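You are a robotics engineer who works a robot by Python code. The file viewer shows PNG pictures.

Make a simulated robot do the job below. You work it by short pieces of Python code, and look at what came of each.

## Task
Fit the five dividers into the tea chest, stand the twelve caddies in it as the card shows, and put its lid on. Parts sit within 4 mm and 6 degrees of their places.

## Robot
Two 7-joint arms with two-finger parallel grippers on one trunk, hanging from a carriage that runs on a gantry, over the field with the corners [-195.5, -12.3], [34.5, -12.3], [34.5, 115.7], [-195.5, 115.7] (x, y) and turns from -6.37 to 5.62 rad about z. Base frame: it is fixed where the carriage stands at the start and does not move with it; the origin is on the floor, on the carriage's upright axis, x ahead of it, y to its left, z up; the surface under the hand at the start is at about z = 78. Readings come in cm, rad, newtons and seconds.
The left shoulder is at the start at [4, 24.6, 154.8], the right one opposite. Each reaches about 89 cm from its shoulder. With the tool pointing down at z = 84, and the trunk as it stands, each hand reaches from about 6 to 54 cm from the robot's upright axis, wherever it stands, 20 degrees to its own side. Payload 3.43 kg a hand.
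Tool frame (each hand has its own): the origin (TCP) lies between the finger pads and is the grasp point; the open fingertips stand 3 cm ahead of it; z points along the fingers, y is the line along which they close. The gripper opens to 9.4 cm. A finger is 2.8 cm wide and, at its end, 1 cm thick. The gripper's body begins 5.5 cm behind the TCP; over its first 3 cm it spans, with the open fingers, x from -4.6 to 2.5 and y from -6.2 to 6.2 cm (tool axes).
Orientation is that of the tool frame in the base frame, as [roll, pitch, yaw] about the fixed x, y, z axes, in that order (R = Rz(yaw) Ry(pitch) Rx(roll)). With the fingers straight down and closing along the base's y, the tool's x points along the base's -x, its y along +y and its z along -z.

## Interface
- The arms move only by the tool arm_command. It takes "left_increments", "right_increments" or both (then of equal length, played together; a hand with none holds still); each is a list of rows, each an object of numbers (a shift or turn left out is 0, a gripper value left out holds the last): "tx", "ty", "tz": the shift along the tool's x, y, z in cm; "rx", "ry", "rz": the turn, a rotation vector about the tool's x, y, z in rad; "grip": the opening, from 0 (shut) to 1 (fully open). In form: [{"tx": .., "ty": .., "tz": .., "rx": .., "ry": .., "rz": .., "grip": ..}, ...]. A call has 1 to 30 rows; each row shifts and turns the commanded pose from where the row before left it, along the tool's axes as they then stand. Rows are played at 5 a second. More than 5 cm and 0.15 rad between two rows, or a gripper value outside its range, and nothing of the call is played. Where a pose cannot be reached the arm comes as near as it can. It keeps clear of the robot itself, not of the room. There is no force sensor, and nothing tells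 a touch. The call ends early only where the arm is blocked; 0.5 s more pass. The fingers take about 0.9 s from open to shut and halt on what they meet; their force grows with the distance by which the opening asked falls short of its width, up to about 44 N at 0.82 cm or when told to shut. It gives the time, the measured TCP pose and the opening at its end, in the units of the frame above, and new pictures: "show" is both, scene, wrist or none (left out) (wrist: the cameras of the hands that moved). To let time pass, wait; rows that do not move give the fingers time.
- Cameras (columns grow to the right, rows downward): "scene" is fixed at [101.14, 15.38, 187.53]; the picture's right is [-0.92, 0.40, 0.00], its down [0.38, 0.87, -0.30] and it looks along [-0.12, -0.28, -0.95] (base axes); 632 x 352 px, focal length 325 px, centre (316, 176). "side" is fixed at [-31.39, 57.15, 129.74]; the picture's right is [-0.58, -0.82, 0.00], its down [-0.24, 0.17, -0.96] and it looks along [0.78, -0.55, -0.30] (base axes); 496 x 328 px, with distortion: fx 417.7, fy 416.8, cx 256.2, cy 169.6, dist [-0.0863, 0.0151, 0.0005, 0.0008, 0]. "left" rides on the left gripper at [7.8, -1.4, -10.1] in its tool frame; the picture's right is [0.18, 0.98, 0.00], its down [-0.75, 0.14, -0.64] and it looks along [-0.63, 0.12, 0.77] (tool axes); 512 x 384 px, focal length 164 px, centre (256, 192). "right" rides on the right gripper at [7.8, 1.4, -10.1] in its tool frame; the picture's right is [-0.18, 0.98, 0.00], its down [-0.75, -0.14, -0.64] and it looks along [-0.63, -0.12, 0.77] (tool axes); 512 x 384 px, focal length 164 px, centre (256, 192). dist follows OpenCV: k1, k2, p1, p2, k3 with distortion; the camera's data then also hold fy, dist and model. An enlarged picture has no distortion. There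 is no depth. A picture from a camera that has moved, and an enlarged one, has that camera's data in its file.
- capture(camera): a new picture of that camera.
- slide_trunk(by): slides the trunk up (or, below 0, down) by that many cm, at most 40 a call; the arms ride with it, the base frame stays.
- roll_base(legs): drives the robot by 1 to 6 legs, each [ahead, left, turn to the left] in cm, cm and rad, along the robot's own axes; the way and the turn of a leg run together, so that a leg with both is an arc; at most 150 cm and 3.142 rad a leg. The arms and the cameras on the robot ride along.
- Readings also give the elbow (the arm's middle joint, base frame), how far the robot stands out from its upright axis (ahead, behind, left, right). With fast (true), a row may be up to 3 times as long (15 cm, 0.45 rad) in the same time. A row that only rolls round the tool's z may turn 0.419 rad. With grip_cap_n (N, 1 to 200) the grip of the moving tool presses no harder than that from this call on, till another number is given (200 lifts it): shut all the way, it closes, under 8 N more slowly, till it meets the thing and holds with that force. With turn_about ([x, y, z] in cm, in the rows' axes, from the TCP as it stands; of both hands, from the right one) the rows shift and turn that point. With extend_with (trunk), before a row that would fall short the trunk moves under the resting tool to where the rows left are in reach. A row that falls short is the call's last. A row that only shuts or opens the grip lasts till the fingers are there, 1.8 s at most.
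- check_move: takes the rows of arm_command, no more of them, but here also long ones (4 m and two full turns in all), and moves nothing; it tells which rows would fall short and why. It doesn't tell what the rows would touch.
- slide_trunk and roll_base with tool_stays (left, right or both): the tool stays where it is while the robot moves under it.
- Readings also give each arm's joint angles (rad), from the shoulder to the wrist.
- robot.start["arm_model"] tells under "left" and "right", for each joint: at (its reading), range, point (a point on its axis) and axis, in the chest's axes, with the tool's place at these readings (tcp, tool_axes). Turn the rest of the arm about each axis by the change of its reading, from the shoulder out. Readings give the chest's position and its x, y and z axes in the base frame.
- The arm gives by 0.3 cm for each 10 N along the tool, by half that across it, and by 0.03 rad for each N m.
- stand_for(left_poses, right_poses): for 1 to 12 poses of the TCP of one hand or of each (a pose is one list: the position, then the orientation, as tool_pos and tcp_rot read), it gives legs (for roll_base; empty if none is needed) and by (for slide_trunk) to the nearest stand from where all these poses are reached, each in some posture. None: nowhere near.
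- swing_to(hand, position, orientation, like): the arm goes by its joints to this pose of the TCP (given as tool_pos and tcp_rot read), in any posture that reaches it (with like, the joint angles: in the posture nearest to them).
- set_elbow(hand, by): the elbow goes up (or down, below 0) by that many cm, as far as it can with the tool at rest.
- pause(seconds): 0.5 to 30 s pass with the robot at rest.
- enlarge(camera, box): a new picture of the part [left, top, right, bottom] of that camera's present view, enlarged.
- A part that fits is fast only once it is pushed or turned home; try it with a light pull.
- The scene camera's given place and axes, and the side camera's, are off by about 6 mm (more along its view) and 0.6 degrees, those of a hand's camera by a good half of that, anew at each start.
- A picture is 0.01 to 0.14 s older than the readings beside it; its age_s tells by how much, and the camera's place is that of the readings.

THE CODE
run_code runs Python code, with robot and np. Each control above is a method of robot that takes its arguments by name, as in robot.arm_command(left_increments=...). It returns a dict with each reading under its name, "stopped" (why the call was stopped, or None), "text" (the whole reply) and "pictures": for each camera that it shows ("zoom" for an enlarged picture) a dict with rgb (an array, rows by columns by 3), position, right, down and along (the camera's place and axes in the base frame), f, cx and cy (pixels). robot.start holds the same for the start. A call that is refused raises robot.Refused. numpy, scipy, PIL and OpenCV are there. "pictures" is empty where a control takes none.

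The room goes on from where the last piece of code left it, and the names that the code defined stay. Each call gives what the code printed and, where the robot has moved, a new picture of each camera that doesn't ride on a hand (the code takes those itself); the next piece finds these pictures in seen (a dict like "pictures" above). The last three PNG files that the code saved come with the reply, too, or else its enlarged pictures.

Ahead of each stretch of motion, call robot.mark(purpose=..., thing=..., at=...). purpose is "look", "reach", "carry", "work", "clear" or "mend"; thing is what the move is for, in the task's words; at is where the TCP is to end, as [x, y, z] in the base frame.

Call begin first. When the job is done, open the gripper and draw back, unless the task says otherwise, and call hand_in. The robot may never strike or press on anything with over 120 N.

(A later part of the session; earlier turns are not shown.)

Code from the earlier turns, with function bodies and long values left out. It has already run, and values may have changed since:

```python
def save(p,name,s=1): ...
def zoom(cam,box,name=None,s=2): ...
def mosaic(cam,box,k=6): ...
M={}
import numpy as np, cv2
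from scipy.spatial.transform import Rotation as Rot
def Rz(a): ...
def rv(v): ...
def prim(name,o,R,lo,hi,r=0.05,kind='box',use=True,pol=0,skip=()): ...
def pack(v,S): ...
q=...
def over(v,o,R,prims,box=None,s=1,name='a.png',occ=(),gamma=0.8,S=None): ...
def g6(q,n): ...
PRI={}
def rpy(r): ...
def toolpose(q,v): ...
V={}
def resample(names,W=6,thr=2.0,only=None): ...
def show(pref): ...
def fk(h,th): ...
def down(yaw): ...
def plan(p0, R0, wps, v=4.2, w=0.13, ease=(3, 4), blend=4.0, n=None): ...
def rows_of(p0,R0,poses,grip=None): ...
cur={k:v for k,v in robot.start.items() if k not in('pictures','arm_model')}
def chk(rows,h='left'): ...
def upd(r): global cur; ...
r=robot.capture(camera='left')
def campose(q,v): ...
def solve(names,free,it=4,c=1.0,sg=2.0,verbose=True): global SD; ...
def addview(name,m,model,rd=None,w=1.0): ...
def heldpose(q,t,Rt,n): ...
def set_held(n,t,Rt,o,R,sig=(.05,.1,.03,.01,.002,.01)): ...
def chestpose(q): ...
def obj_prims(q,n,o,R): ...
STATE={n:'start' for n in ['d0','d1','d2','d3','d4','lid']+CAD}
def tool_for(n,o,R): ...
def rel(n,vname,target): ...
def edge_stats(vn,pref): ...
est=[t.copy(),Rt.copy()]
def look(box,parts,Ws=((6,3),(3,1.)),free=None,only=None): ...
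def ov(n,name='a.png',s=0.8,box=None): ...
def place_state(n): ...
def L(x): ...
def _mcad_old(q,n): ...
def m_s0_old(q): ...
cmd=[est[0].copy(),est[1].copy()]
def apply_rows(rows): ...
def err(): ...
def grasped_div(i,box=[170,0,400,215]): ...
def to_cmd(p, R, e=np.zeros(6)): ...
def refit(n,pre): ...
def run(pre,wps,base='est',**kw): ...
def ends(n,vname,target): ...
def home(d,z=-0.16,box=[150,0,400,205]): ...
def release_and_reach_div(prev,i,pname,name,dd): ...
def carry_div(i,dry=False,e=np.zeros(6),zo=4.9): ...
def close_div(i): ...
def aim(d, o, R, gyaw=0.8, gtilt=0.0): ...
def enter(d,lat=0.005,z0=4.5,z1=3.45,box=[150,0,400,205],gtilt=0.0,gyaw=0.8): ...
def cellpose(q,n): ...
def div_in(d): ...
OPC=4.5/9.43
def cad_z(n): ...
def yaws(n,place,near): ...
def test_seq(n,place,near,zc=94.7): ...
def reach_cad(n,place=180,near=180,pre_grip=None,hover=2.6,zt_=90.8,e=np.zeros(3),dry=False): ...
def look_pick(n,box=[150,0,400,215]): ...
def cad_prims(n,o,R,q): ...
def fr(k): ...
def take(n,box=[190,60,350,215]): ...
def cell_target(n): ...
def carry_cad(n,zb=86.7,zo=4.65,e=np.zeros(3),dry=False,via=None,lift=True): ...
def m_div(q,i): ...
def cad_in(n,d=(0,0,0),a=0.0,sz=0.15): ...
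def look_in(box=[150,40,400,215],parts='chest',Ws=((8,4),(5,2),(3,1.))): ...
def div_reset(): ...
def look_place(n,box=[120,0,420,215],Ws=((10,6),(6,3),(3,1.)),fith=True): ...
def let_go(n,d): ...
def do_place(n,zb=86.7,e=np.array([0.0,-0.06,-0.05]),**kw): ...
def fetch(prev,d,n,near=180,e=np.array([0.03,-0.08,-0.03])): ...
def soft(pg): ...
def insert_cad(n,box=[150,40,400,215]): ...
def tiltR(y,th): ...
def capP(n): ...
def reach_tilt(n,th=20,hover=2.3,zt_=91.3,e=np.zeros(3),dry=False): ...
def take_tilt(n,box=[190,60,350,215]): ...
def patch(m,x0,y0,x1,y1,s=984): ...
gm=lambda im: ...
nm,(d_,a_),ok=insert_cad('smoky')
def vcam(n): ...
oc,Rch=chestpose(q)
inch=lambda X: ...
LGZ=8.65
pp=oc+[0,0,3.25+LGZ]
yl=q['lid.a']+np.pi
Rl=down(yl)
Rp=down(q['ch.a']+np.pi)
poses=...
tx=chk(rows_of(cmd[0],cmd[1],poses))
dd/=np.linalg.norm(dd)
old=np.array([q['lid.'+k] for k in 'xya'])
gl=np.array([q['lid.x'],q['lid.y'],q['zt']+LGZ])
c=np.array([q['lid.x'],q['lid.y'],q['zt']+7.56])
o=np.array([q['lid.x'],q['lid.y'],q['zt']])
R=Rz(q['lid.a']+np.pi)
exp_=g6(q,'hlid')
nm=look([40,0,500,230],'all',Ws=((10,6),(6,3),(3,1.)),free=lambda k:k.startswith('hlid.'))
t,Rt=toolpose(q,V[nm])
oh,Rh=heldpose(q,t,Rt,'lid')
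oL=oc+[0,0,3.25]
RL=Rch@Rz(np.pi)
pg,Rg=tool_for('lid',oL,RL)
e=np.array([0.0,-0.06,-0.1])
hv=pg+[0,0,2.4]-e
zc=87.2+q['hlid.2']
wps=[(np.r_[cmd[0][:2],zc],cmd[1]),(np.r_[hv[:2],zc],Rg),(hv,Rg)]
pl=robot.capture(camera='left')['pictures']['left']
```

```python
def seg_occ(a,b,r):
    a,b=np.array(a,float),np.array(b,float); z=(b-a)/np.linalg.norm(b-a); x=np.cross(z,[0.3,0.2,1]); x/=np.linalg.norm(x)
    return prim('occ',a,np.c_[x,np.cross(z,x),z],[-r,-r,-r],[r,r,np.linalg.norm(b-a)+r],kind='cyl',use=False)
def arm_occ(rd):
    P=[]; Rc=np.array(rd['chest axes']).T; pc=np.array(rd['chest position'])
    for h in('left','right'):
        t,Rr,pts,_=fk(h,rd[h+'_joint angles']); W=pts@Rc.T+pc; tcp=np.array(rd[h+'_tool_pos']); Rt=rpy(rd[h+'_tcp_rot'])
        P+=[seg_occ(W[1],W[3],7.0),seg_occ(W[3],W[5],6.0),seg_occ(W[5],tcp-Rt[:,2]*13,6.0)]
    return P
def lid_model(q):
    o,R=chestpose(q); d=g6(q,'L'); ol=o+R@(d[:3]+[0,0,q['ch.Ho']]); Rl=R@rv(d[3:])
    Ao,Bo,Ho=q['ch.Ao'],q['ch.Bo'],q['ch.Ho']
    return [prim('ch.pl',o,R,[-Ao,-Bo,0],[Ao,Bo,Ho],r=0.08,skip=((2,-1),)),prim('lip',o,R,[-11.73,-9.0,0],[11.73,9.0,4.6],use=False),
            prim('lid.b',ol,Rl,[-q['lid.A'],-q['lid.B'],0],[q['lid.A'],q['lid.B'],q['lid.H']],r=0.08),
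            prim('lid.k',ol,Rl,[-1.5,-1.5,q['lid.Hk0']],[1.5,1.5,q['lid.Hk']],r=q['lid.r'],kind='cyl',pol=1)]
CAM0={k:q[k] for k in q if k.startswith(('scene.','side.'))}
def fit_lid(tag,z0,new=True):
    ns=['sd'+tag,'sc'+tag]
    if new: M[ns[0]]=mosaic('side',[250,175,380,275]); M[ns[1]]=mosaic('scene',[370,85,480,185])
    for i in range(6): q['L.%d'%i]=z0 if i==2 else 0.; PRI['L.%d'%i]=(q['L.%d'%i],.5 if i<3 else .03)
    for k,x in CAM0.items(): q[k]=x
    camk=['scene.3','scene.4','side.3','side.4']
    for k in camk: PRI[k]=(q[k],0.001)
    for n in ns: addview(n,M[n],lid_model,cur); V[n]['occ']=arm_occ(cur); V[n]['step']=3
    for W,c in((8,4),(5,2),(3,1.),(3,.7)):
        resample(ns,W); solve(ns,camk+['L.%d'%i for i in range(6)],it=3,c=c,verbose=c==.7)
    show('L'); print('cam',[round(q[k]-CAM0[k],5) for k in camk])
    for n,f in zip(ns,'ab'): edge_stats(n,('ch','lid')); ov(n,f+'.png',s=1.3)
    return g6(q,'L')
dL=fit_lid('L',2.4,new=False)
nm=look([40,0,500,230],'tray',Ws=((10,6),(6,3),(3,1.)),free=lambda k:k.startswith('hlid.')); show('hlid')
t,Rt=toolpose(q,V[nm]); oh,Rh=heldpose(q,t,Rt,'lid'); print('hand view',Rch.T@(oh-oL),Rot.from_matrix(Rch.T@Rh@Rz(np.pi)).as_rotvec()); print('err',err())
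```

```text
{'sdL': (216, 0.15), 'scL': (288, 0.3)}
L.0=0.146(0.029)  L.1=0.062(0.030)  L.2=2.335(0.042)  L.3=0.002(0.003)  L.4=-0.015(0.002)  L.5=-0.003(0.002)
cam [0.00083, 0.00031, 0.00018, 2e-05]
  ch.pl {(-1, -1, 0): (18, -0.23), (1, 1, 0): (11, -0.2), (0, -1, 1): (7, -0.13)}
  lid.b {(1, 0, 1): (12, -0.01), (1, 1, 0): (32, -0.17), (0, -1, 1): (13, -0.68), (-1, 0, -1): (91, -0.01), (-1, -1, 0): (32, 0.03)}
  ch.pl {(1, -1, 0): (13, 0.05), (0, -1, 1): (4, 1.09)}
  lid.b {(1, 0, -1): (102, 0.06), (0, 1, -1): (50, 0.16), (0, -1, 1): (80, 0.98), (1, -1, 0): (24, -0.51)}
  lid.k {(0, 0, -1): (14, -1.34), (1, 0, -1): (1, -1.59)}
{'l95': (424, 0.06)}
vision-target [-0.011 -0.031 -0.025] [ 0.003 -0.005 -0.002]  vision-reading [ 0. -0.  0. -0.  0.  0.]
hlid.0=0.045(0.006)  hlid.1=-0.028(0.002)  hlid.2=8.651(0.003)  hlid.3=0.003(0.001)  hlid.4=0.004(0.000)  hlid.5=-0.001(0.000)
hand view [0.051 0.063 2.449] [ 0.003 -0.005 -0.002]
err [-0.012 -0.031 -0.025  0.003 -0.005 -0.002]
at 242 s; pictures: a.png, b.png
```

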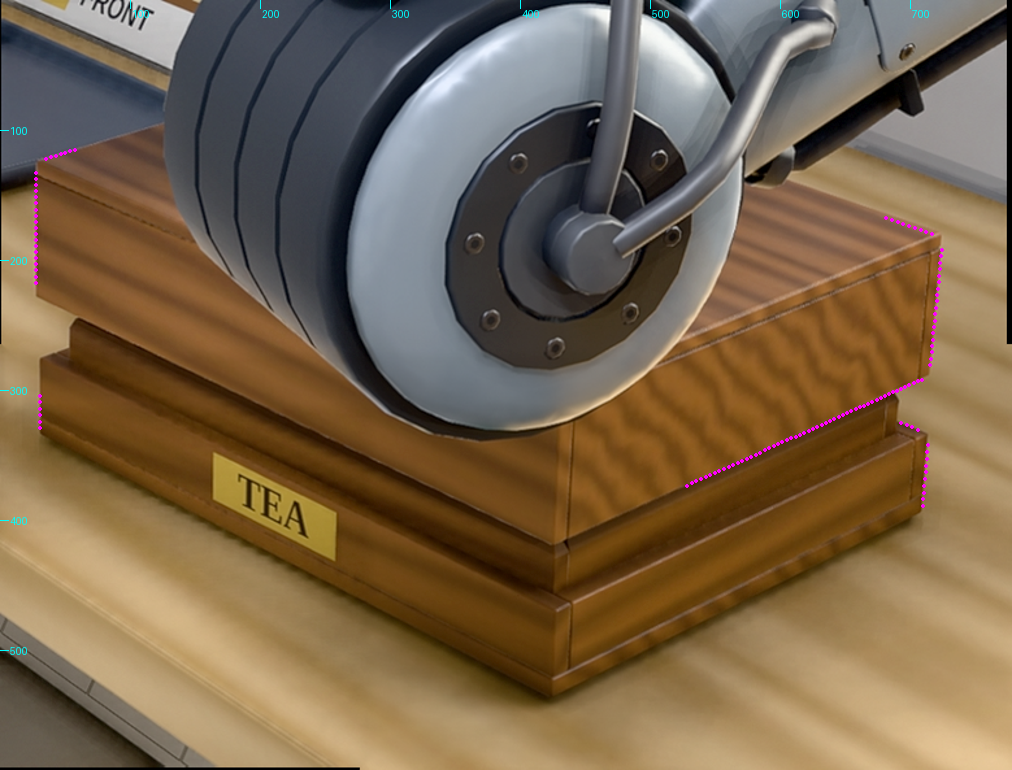

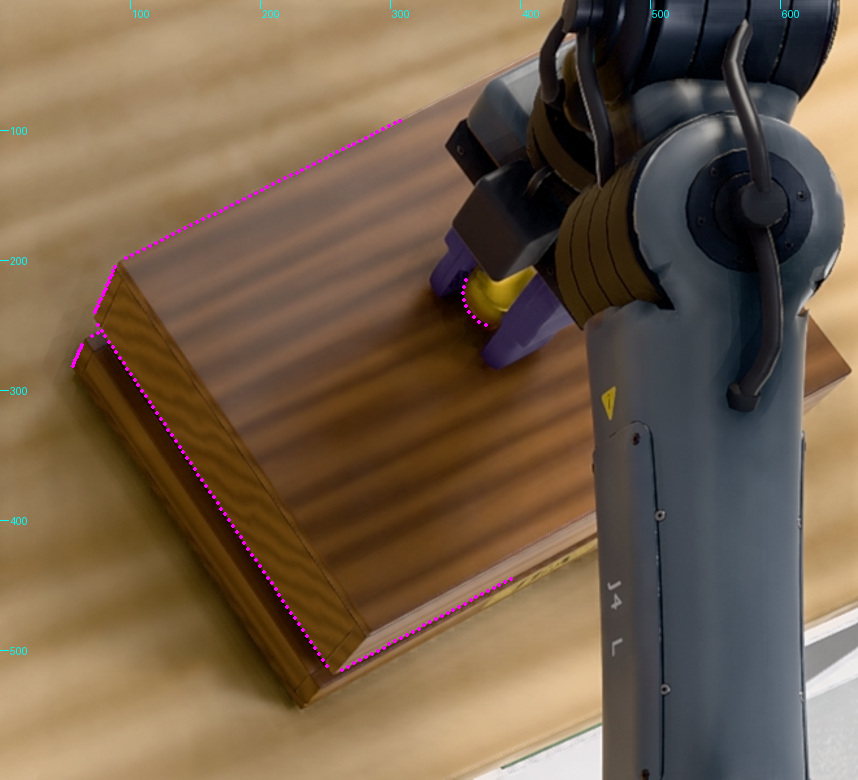

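```python
print({k:(np.shape(v) if not isinstance(v,str) else v) for k,v in V['sdL']['S'][0].items()})
def polymask(shape,polys,s):
    m=np.zeros(shape[:2],np.uint8)
    for p in polys: cv2.fillPoly(m,[np.round(np.array(p)/s).astype(np.int32)],1)
    return cv2.dilate(m,np.ones((9,9),np.uint8))>0
MK={'sd':polymask(M['sdL']['rgb'].shape,[[(200,0),(165,90),(162,160),(195,250),(290,340),(390,420),(450,440),(520,440),(600,420),(690,345),(735,260),(748,190),(790,190),(800,165),(1012,40),(1012,0)]],1.3),
    'sc':polymask(M['scL']['rgb'].shape,[[(600,0),(575,60),(520,90),(475,150),(495,200),(455,310),(500,340),(520,400),(560,395),(628,360),(640,840),(875,840),(872,340),(915,220),(905,0)]],1.4)}
def resample_m(ns,W):
    resample(ns,W)
    for n in ns:
        v=V[n]; mk=MK[n[:2]]; S=[]
        for s_ in v['S']:
            uv=np.round(s_['uv']).astype(int); k=~mk[np.clip(uv[:,1],0,mk.shape[0]-1),np.clip(uv[:,0],0,mk.shape[1]-1)]
            if k.sum(): S.append({a:(b[k] if isinstance(b,np.ndarray) and len(b)==len(k) else b) for a,b in s_.items()})
        v['S']=S; v['d']=pack(v,S)
def fit_lid(tag,z0,new=True,pics=True):
    ns=['sd'+tag,'sc'+tag]
    if new: M[ns[0]]=mosaic('side',[250,175,380,275]); M[ns[1]]=mosaic('scene',[370,85,480,185])
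    for i in range(6): q['L.%d'%i]=z0 if i==2 else 0.; PRI['L.%d'%i]=(q['L.%d'%i],.5 if i<3 else .03)
    for k,x in CAM0.items(): q[k]=x
    camk=['scene.3','scene.4','side.3','side.4']
    for k in camk: PRI[k]=(q[k],0.001)
    for n in ns: addview(n,M[n],lid_model,None); V[n].pop('rd',None); V[n]['occ']=[]; V[n]['step']=3
    for W,c in((8,4),(5,2),(3,1.),(3,.7)):
        resample_m(ns,W); solve(ns,camk+['L.%d'%i for i in range(6)],it=3,c=c,verbose=c==.7)
    show('L'); print('cam',[round(q[k]-CAM0[k],5) for k in camk])
    for n,f in zip(ns,'ab'):
        edge_stats(n,('ch','lid'))
        if pics: over(V[n],*campose(q,V[n]),lid_model(q),name=f+'.png',s=1.3,S=V[n]['S'])
    return g6(q,'L')
dL=fit_lid('L',2.4,new=False)
```

```text
{'i': (), 'name': 'ch.pl', 'U': (36, 3), 'E': (36, 3), 'sg': (36,), 'uv': (36, 2), 'uv0': (36, 2), 'sc': (36,), 'off': (36,), 'mag': (36,)}
{'sdL': (504, 0.14), 'scL': (341, 0.16)}
L.0=0.118(0.026)  L.1=0.073(0.026)  L.2=2.253(0.035)  L.3=0.002(0.001)  L.4=-0.009(0.001)  L.5=-0.002(0.001)
cam [0.00048, 0.00016, -4e-05, 1e-05]
  ch.pl {(1, 0, 1): (8, 0.0), (-1, -1, 0): (18, -0.2), (1, 1, 0): (18, -0.25), (0, -1, 1): (7, -0.64)}
  lid.b {(1, 0, 1): (39, 2.26), (1, 1, 0): (32, -0.23), (0, -1, 1): (41, 2.63), (-1, 0, -1): (135, -0.02), (-1, -1, 0): (32, -0.01), (0, 1, -1): (174, 0.0)}
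  ch.pl {(1, -1, 0): (13, 0.07), (0, -1, 1): (4, 0.6)}
  lid.b {(-1, 0, 1): (13, 3.08), (1, 0, -1): (102, 0.01), (0, -1, 1): (100, 1.27), (-1, 1, 0): (15, -0.29), (1, -1, 0): (24, -0.2), (0, 1, -1): (70, -0.04)}
at 242 s; pictures: a.png, b.png
```

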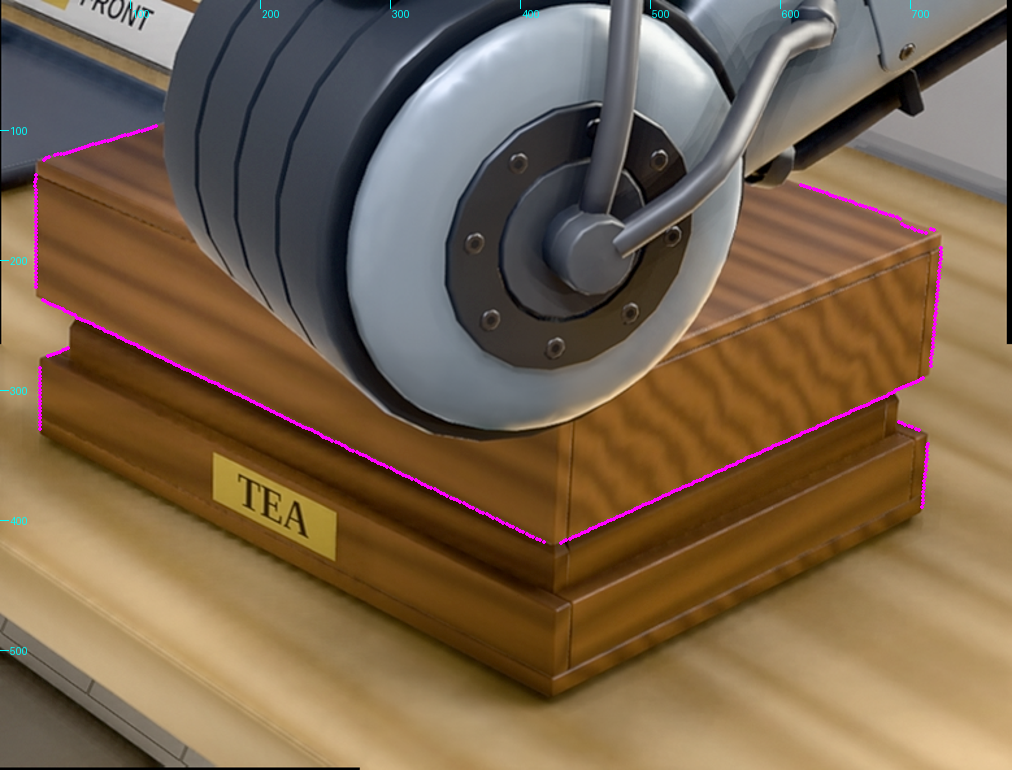

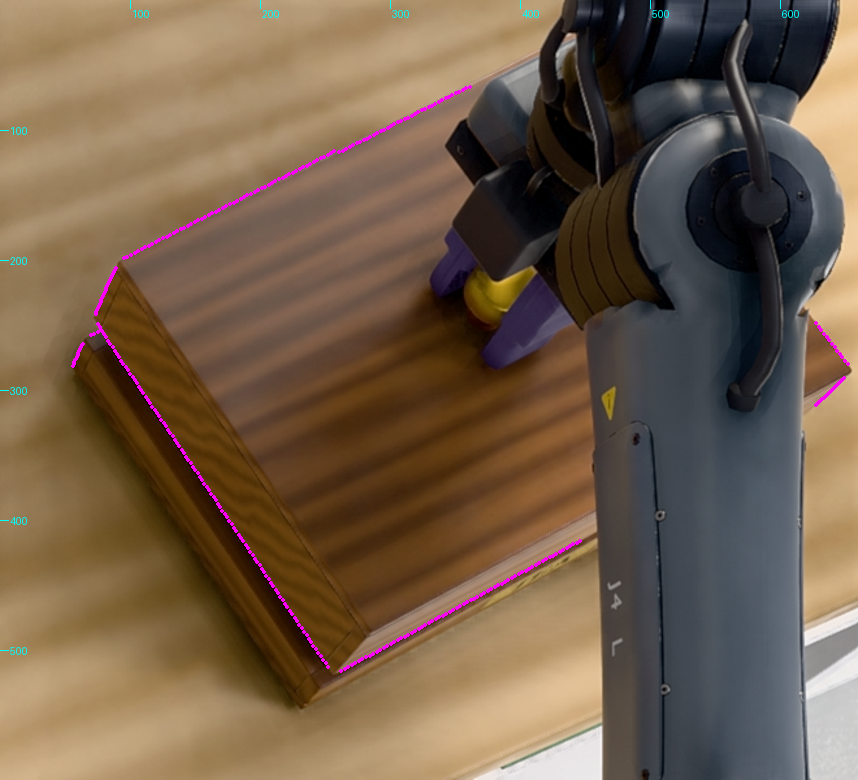

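```python
H0=q['lid.H']; q['L.H']=5.38; PRI['L.H']=(5.38,0.3)
def lid_model(q):
    o,R=chestpose(q); d=g6(q,'L'); ol=o+R@(d[:3]+[0,0,q['ch.Ho']]); Rl=R@rv(d[3:])
    Ao,Bo,Ho=q['ch.Ao'],q['ch.Bo'],q['ch.Ho']
    return [prim('ch.pl',o,R,[-Ao,-Bo,0],[Ao,Bo,Ho],r=0.08,skip=((2,-1),)),prim('lip',o,R,[-11.73,-9.0,0],[11.73,9.0,4.6],use=False),
            prim('lid.b',ol,Rl,[-q['lid.A'],-q['lid.B'],0],[q['lid.A'],q['lid.B'],q['L.H']],r=0.08)]
ns=['sdL','scL']; camk=['scene.3','scene.4','side.3','side.4']
for n in ns: V[n]['model']=lid_model
for W,c in((5,2),(3,1.),(3,.7)):
    resample_m(ns,W); solve(ns,camk+['L.H']+['L.%d'%i for i in range(6)],it=3,c=c,verbose=c==.7)
show('L'); print('cam',[round(q[k]-CAM0[k],5) for k in camk])
for n in ns: edge_stats(n,('ch','lid'))
```

```text
{'sdL': (506, 0.14), 'scL': (341, 0.23)}
L.0=0.124(0.025)  L.1=0.065(0.025)  L.2=2.261(0.035)  L.3=0.002(0.001)  L.4=-0.008(0.001)  L.5=-0.002(0.001)  L.H=5.351(0.019)
cam [0.00041, 0.00014, 0.0001, 0.0]
  ch.pl {(1, 0, 1): (8, 0.35), (-1, -1, 0): (18, -0.25), (1, 1, 0): (18, -0.22), (0, -1, 1): (7, -0.31)}
  lid.b {(1, 0, 1): (40, -0.23), (1, 1, 0): (33, -0.15), (0, -1, 1): (40, -0.06), (-1, 0, -1): (135, -0.01), (-1, -1, 0): (33, -0.04), (0, 1, -1): (174, -0.04)}
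  ch.pl {(1, -1, 0): (13, 0.07), (0, -1, 1): (3, 0.51)}
  lid.b {(-1, 0, 1): (13, 1.32), (1, 0, -1): (102, 0.05), (0, -1, 1): (100, 0.26), (-1, 1, 0): (15, -0.03), (1, -1, 0): (25, -0.41), (0, 1, -1): (70, 0.23)}
at 242 s; pictures: none, as the robot has not moved
```

```python
Rt=rv(Rch@np.array([-0.002,0.006,0.002]))@est[1]; p1=est[0]+Rch@np.array([-0.03,-0.03,0])
run([],[(p1-[0,0,0.35],Rt),(p1-[0,0,1.65],Rt)],v=0.4,ease=(0,0),check=False,blend=0.05)
def fit_lid(tag,z0,new=True,pics=True):
    ns=['sd'+tag,'sc'+tag]
    if new: M[ns[0]]=mosaic('side',[250,175,380,275]); M[ns[1]]=mosaic('scene',[370,85,480,185])
    for i in range(6): q['L.%d'%i]=z0 if i==2 else 0.; PRI['L.%d'%i]=(q['L.%d'%i],.5 if i<3 else .03)
    for n in ns: addview(n,M[n],lid_model,None); V[n].pop('rd',None); V[n]['occ']=[]; V[n]['step']=3
    for W,c in((8,4),(5,2),(3,1.),(3,.7)):
        resample_m(ns,W); solve(ns,['L.%d'%i for i in range(6)],it=3,c=c,verbose=c==.7)
    show('L')
    for n,f in zip(ns,'ab'):
        edge_stats(n,('ch','lid'))
        if pics: save(M[n],f+'.png',1.3)
    return g6(q,'L')
dL=fit_lid('M',0.62)
nm=look([40,0,500,230],'tray',Ws=((10,6),(6,3),(3,1.)),free=lambda k:k.startswith('hlid.')); show('hlid'); print('err',err())
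```

```text
rows 5 t 243.7 stopped None read-target [-0.035 -0.013 -0.106] [-0.     0.006 -0.003] open 2.9 j [-0.192, 0.133, -0.62, 2.016, -0.009, -1.784, 2.122] chest z 138.97
{'sdM': (510, 0.1), 'scM': (323, 0.32)}
L.0=0.032(0.011)  L.1=0.036(0.012)  L.2=0.590(0.008)  L.3=-0.001(0.001)  L.4=0.004(0.001)  L.5=-0.002(0.001)  L.H=5.351(0.000)
  ch.pl {(1, 0, 1): (3, 0.3), (-1, -1, 0): (18, -0.25), (1, 1, 0): (18, -0.22), (0, -1, 1): (3, -0.42)}
  lid.b {(1, 0, 1): (40, 0.06), (1, 1, 0): (33, -0.03), (0, -1, 1): (55, -0.16), (-1, 0, -1): (134, -0.05), (-1, -1, 0): (33, -0.1), (0, 1, -1): (173, 0.07)}
  ch.pl {(1, -1, 0): (13, 0.08)}
  lid.b {(-1, 0, 1): (6, 1.18), (1, 0, -1): (101, -0.07), (0, -1, 1): (97, 0.33), (-1, 1, 0): (8, -0.78), (1, -1, 0): (25, -0.37), (0, 1, -1): (73, 1.38)}
{'l96': (424, 0.06)}
vision-target [ 0.071  0.019 -0.138] [-0.001  0.006 -0.003]  vision-reading [ 0.  0.  0. -0.  0. -0.]
hlid.0=0.047(0.006)  hlid.1=-0.028(0.002)  hlid.2=8.651(0.003)  hlid.3=0.003(0.001)  hlid.4=0.004(0.000)  hlid.5=-0.001(0.000)
err [ 0.068 -0.007 -0.163  0.001  0.001 -0.005]
at 244 s; pictures: scene, side, a.png, b.png
```

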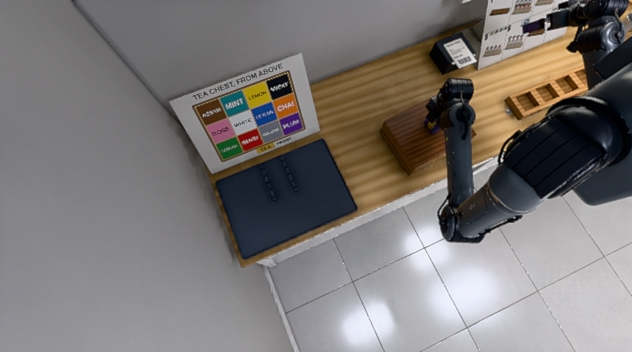

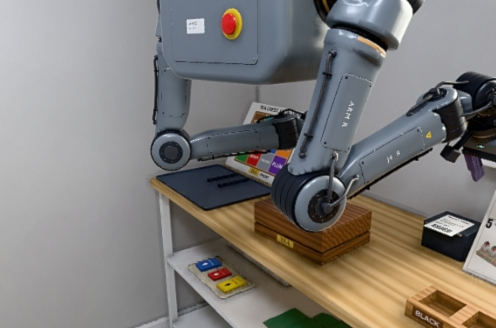

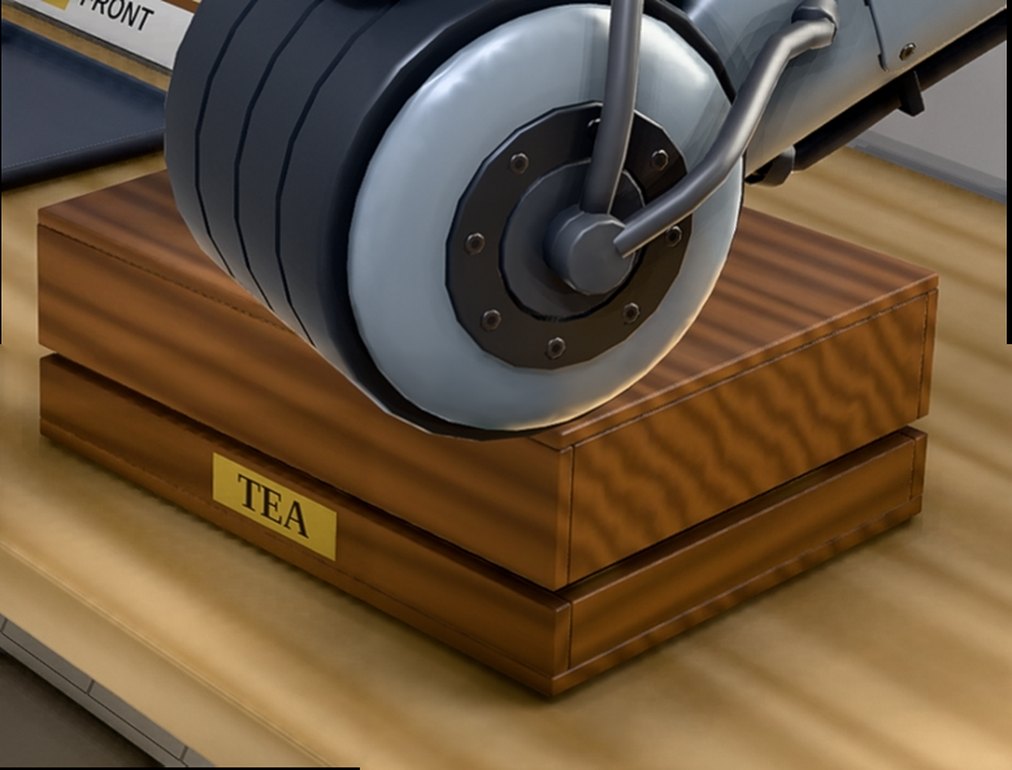

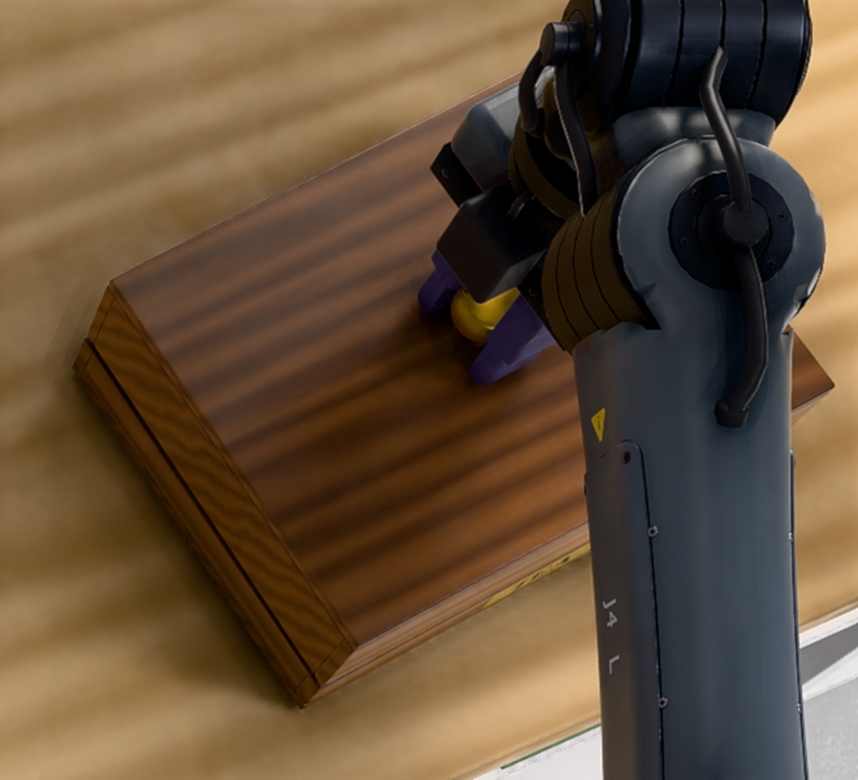

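```python
robot.mark(purpose='work',thing='lid',at=L(est[0]-[0,0,0.59]))
z_before=cur['left_tool_pos'][2]
run([],[(est[0]-[0,0,1.4],est[1].copy())],v=0.35,ease=(0,1),check=False)
print('went down',z_before-cur['left_tool_pos'][2],'reading-cmd',np.array(cur['left_tool_pos'])-cmd[0])
est[0]=np.array(cur['left_tool_pos'],float)
dL=fit_lid('N',0.0)
nm=look([40,0,500,230],'tray',Ws=((10,6),(6,3),(3,1.)),free=lambda k:k.startswith('hlid.')); show('hlid'); print('err',err())
```

```text
rows 5 t 244.8 stopped None read-target [-0.026 -0.012  0.832] [ 0.001  0.002 -0.001] open 2.9 j [-0.194, 0.133, -0.62, 1.998, -0.005, -1.766, 2.119] chest z 139.01
went down 0.5999999999999943 reading-cmd [ 0.041 -0.018  0.669]
{'sdN': (468, 0.25), 'scN': (230, 0.37)}
L.0=0.117(0.017)  L.1=0.006(0.013)  L.2=-0.010(0.012)  L.3=-0.002(0.001)  L.4=-0.007(0.001)  L.5=0.000(0.001)  L.H=5.351(0.000)
  ch.pl {(-1, -1, 0): (18, -0.24), (1, 1, 0): (18, -0.22)}
  lid.b {(1, 0, 1): (41, -0.16), (1, 1, 0): (33, 0.33), (0, -1, 1): (55, 0.5), (-1, 0, -1): (134, 0.07), (-1, -1, 0): (33, -0.6), (0, 1, -1): (136, -0.01)}
  ch.pl {(1, -1, 0): (13, 0.08)}
  lid.b {(-1, 0, 1): (3, 1.64), (1, 0, -1): (27, -0.02), (0, -1, 1): (97, 0.16), (-1, 1, 0): (2, -1.31), (1, -1, 0): (25, -0.13), (0, 1, -1): (63, 0.66)}
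{'l97': (425, 0.08)}
vision-target [0.036 0.027 0.036] [0.001 0.001 0.002]  vision-reading [ 0. -0.  0.  0.  0.  0.]
hlid.0=0.006(0.006)  hlid.1=-0.024(0.002)  hlid.2=8.651(0.003)  hlid.3=0.003(0.001)  hlid.4=-0.001(0.000)  hlid.5=-0.001(0.000)
err [ 0.076  0.009  0.705  0.002  0.001 -0.004]
at 245 s; pictures: scene, side, a.png, b.png
```

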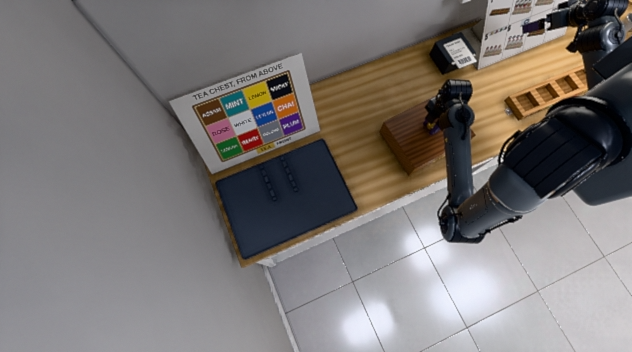

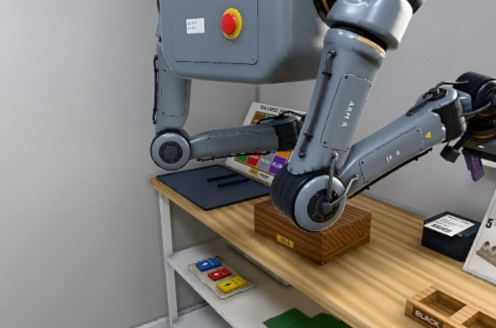

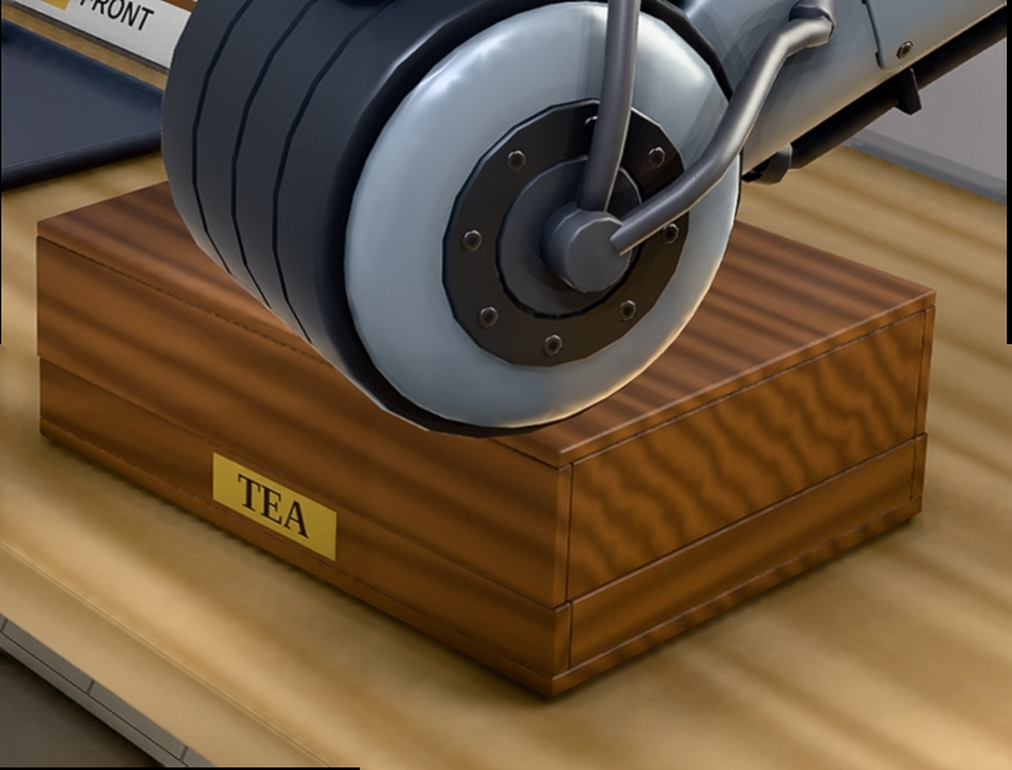

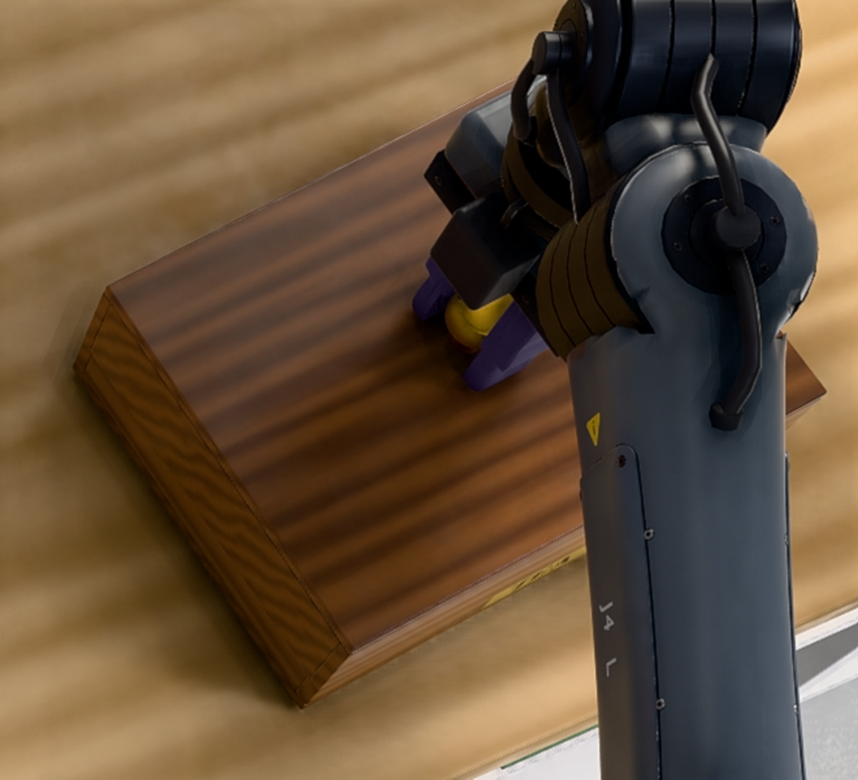

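```python
c0=cmd[0]+[0,0,0.6]; end=np.array([63.,-15.,101.])
pre=rows_of(cmd[0],cmd[1],[(c0,cmd[1])])+[{'grip':float(OPC)}]
PS=plan(c0,cmd[1],[(np.r_[c0[:2],96.5],cmd[1]),(end,cmd[1])],blend=[2.5],ease=(2,3))
rows=pre+rows_of(c0,cmd[1],PS,{3:1.0})
tx=chk(rows); print(tx,np.array([p for p,_ in PS]).round(1)); assert 'every row' in tx
robot.mark(purpose='clear',thing='lid',at=L(end))
r=upd(robot.arm_command(left_increments=rows)); apply_rows(rows); print(r['t'],r['stopped'],r['left_tool_pos'],r['left_opening'])
M['sdE']=mosaic('side',[250,175,380,275]); M['scE']=mosaic('scene',[370,85,480,185]); save(M['sdE'],'a.png',1.3); save(M['scE'],'b.png',1.3)
pl=robot.capture(camera='left')['pictures']['left']; save(pl,'c.png',1.5)
```

```text
left hand would fall short: row 8, 9, 10 (row 8: joint 6 at its end (1 is at the shoulder); short by 3.1 cm and 0.0 rad; another posture of the arm reaches the last pose; with extend_with the robot looks for a place from which the rows are in reach) [[ 45.3 -14.8  90.9]
 [ 45.3 -14.8  93.7]
 [ 46.9 -14.8  96.8]
 [ 50.4 -14.8  97.8]
 [ 54.  -14.9  98.7]
 [ 57.6 -14.9  99.6]
 [ 60.6 -15.  100.4]
 [ 62.4 -15.  100.8]
 [ 63.  -15.  101. ]]
Traceback (most recent call last):
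  File "code114", line 6, in <module>
    tx=chk(rows); print(tx,np.array([p for p,_ in PS]).round(1)); assert 'every row' in tx
                                                                         ^^^^^^^^^^^^^^^^^
AssertionError
at 245 s; pictures: scene, side
```

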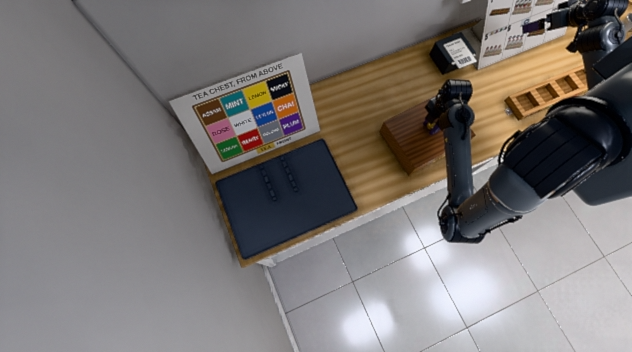

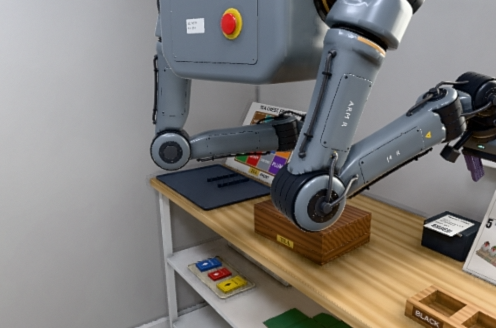

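```python
c0=cmd[0]+[0,0,0.6]; end=np.array([70.,-18.,97.])
pre=rows_of(cmd[0],cmd[1],[(c0,cmd[1])])+[{'grip':float(OPC)}]
PS=plan(c0,cmd[1],[(np.r_[c0[:2],95.8],cmd[1]),(end,cmd[1])],blend=[2.0],ease=(2,3))
rows=pre+rows_of(c0,cmd[1],PS,{3:1.0})
tx=chk(rows); print(tx,np.array([p for p,_ in PS]).round(1)); assert 'every row' in tx
robot.mark(purpose='clear',thing='lid',at=L(end))
r=upd(robot.arm_command(left_increments=rows)); apply_rows(rows); print(r['t'],r['stopped'],r['left_tool_pos'],r['left_opening'])
M['sdE']=mosaic('side',[250,175,380,275]); M['scE']=mosaic('scene',[370,85,480,185]); save(M['sdE'],'a.png',1.3); save(M['scE'],'b.png',1.3)
pl=robot.capture(camera='left')['pictures']['left']; save(pl,'c.png',1.5)
```

```text
every row is in reach [[ 45.3 -14.8  91. ]
 [ 45.3 -14.8  94. ]
 [ 48.2 -15.2  95.9]
 [ 52.2 -15.7  96.1]
 [ 56.1 -16.2  96.3]
 [ 60.1 -16.7  96.5]
 [ 64.1 -17.2  96.7]
 [ 67.4 -17.7  96.9]
 [ 69.3 -17.9  97. ]
 [ 70.  -18.   97. ]]
247.9 None [70.08, -17.99, 97.06] 9.33
at 248 s; pictures: scene, side, a.png, b.png, c.png
```

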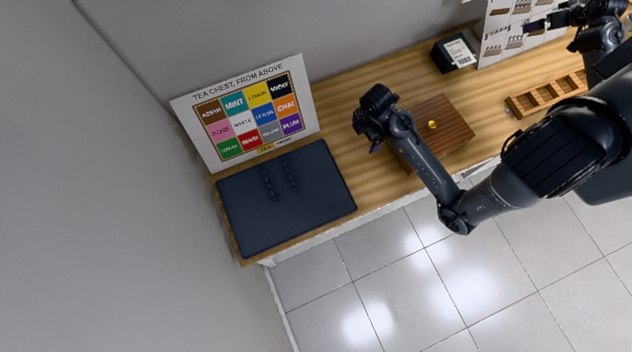

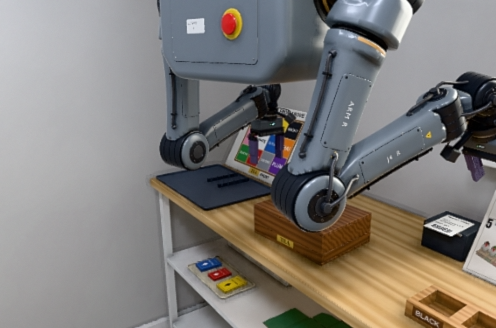

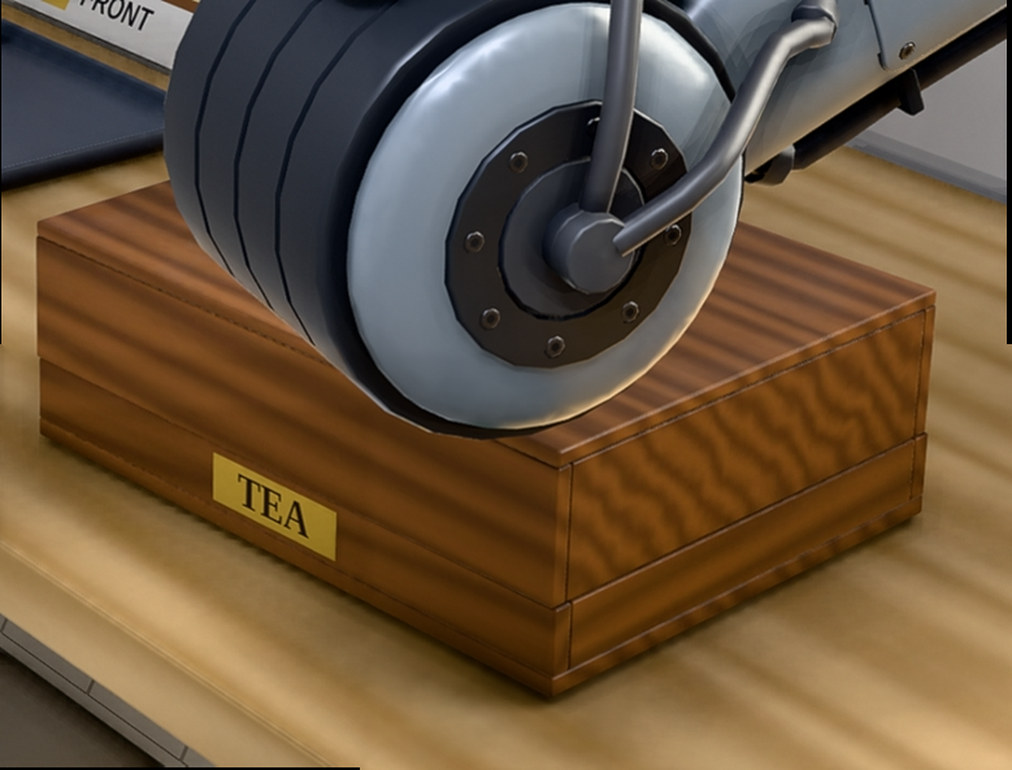

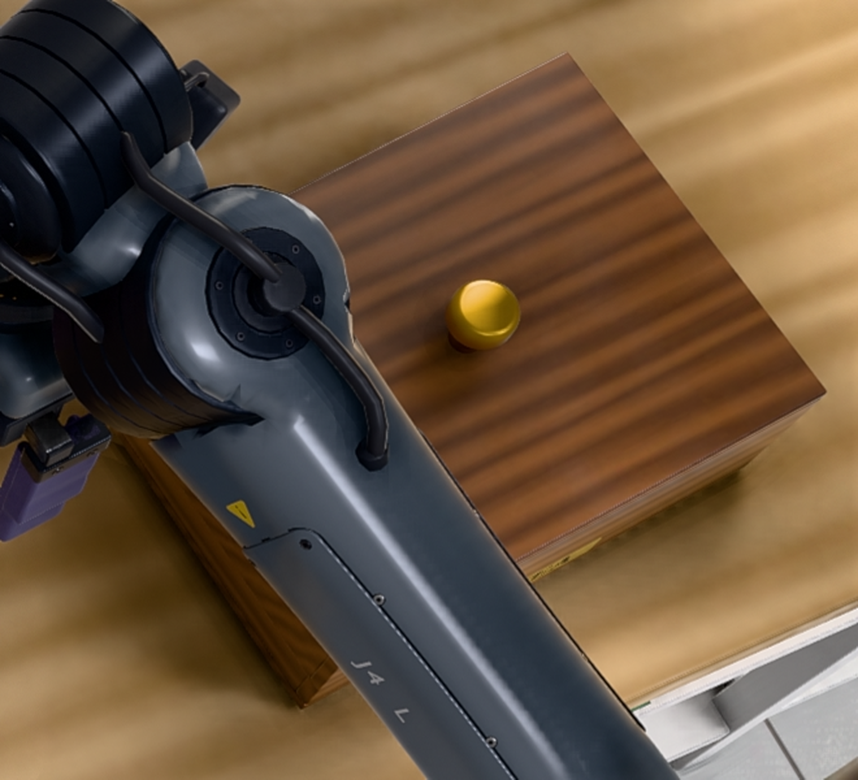

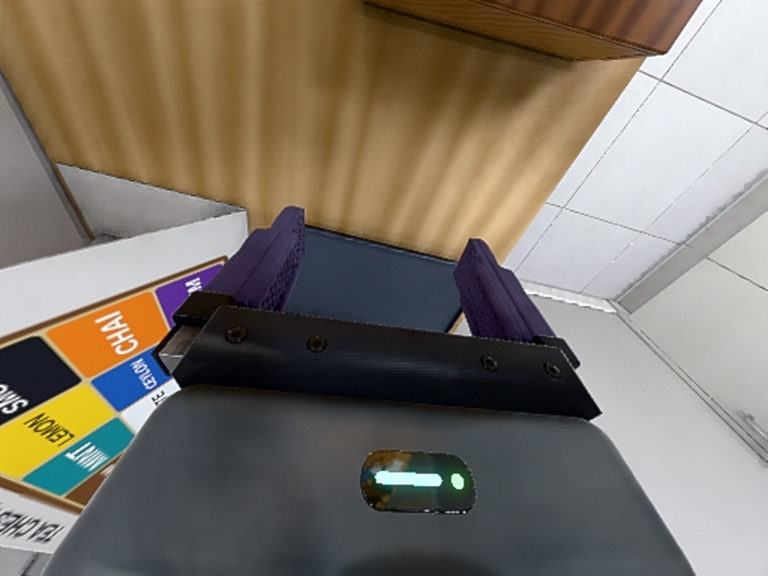

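```python
P0=robot.start['pictures']; print(list(P0))
for cam,f in(('scene','a.png'),('side','b.png')):
    now=robot.capture(camera=cam)['pictures'][cam]
    if cam in P0: save(np.vstack([P0[cam]['rgb'],now['rgb']]),f,1.7)
dL=fit_lid('E',0.0,new=False,pics=False)
```

```text
['scene', 'right', 'left', 'side']
{'sdE': (467, 0.23), 'scE': (132, 0.68)}
L.0=0.111(0.021)  L.1=0.013(0.020)  L.2=-0.008(0.014)  L.3=-0.002(0.001)  L.4=-0.007(0.001)  L.5=-0.000(0.002)  L.H=5.351(0.000)
  ch.pl {(-1, -1, 0): (18, -0.23), (1, 1, 0): (18, -0.24)}
  lid.b {(1, 0, 1): (41, -0.14), (1, 1, 0): (33, 0.35), (0, -1, 1): (55, 0.56), (-1, 0, -1): (134, 0.06), (-1, -1, 0): (33, -0.63), (0, 1, -1): (135, -0.02)}
  lid.b {(-1, 0, 1): (3, 1.56), (1, 0, -1): (38, -0.21), (0, -1, 1): (61, 0.34), (-1, 1, 0): (2, -1.31), (1, -1, 0): (3, -1.1), (0, 1, -1): (25, 0.5)}
at 248 s; pictures: a.png, b.png
```

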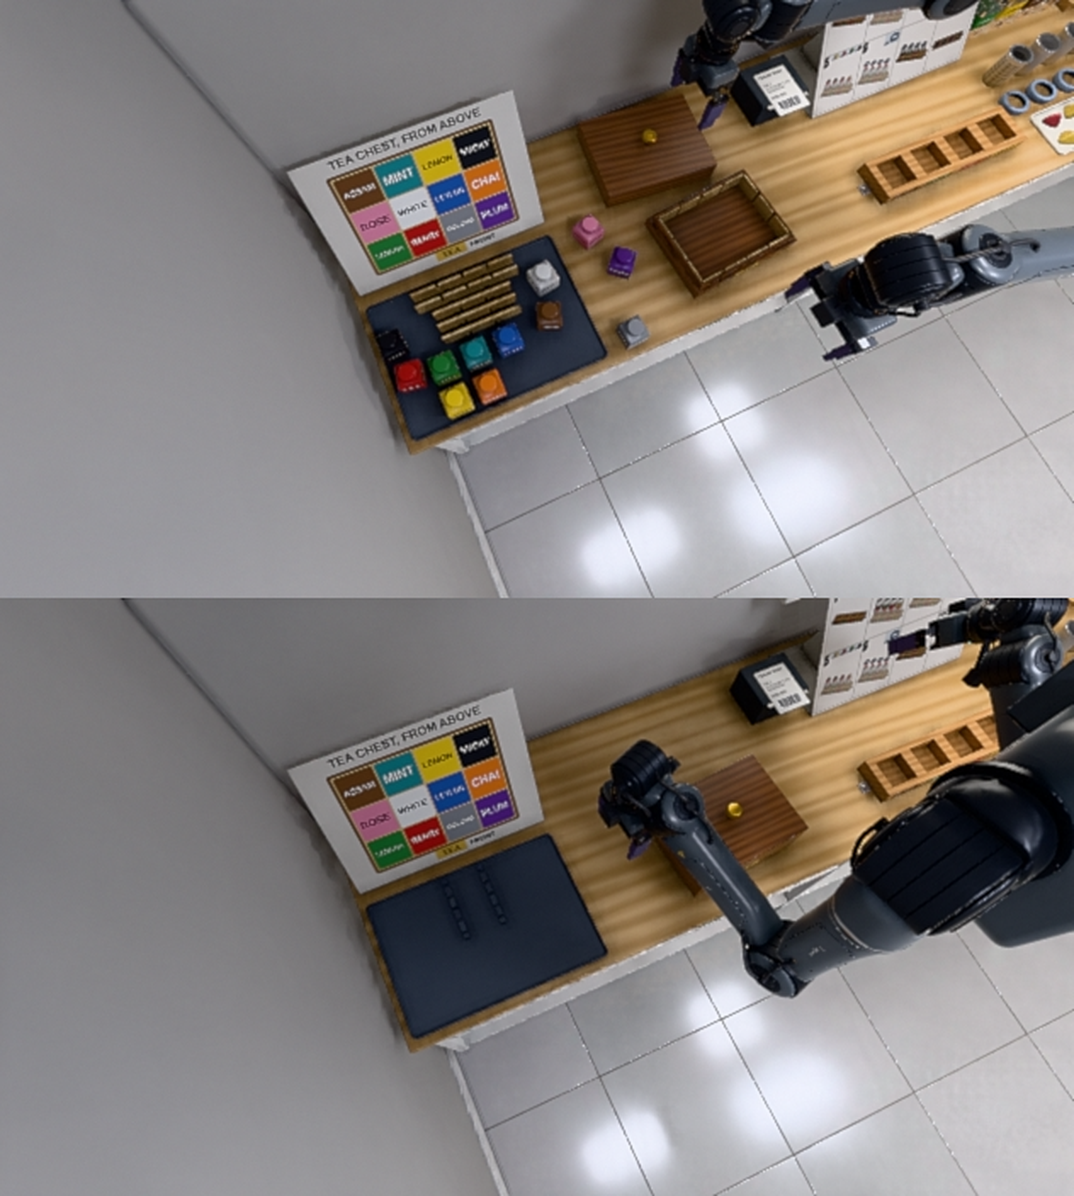

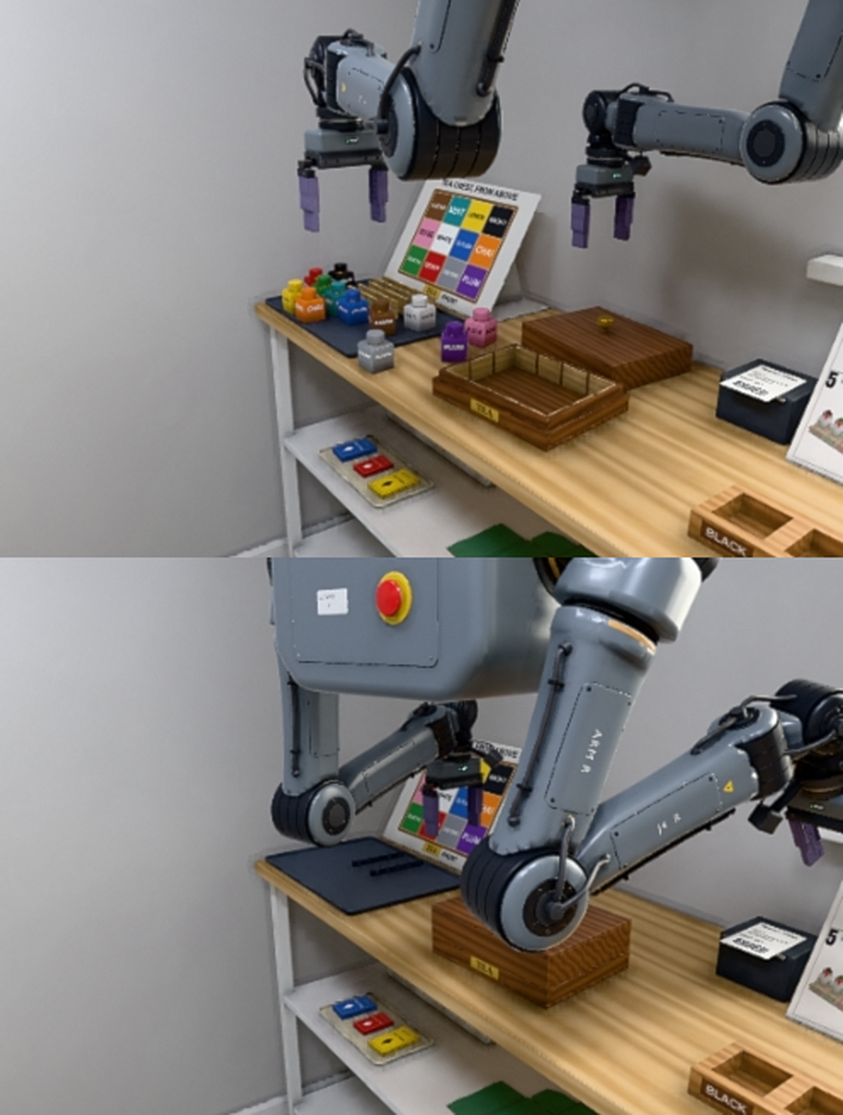

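Request:
hand_in()

```text
Handed in.
```

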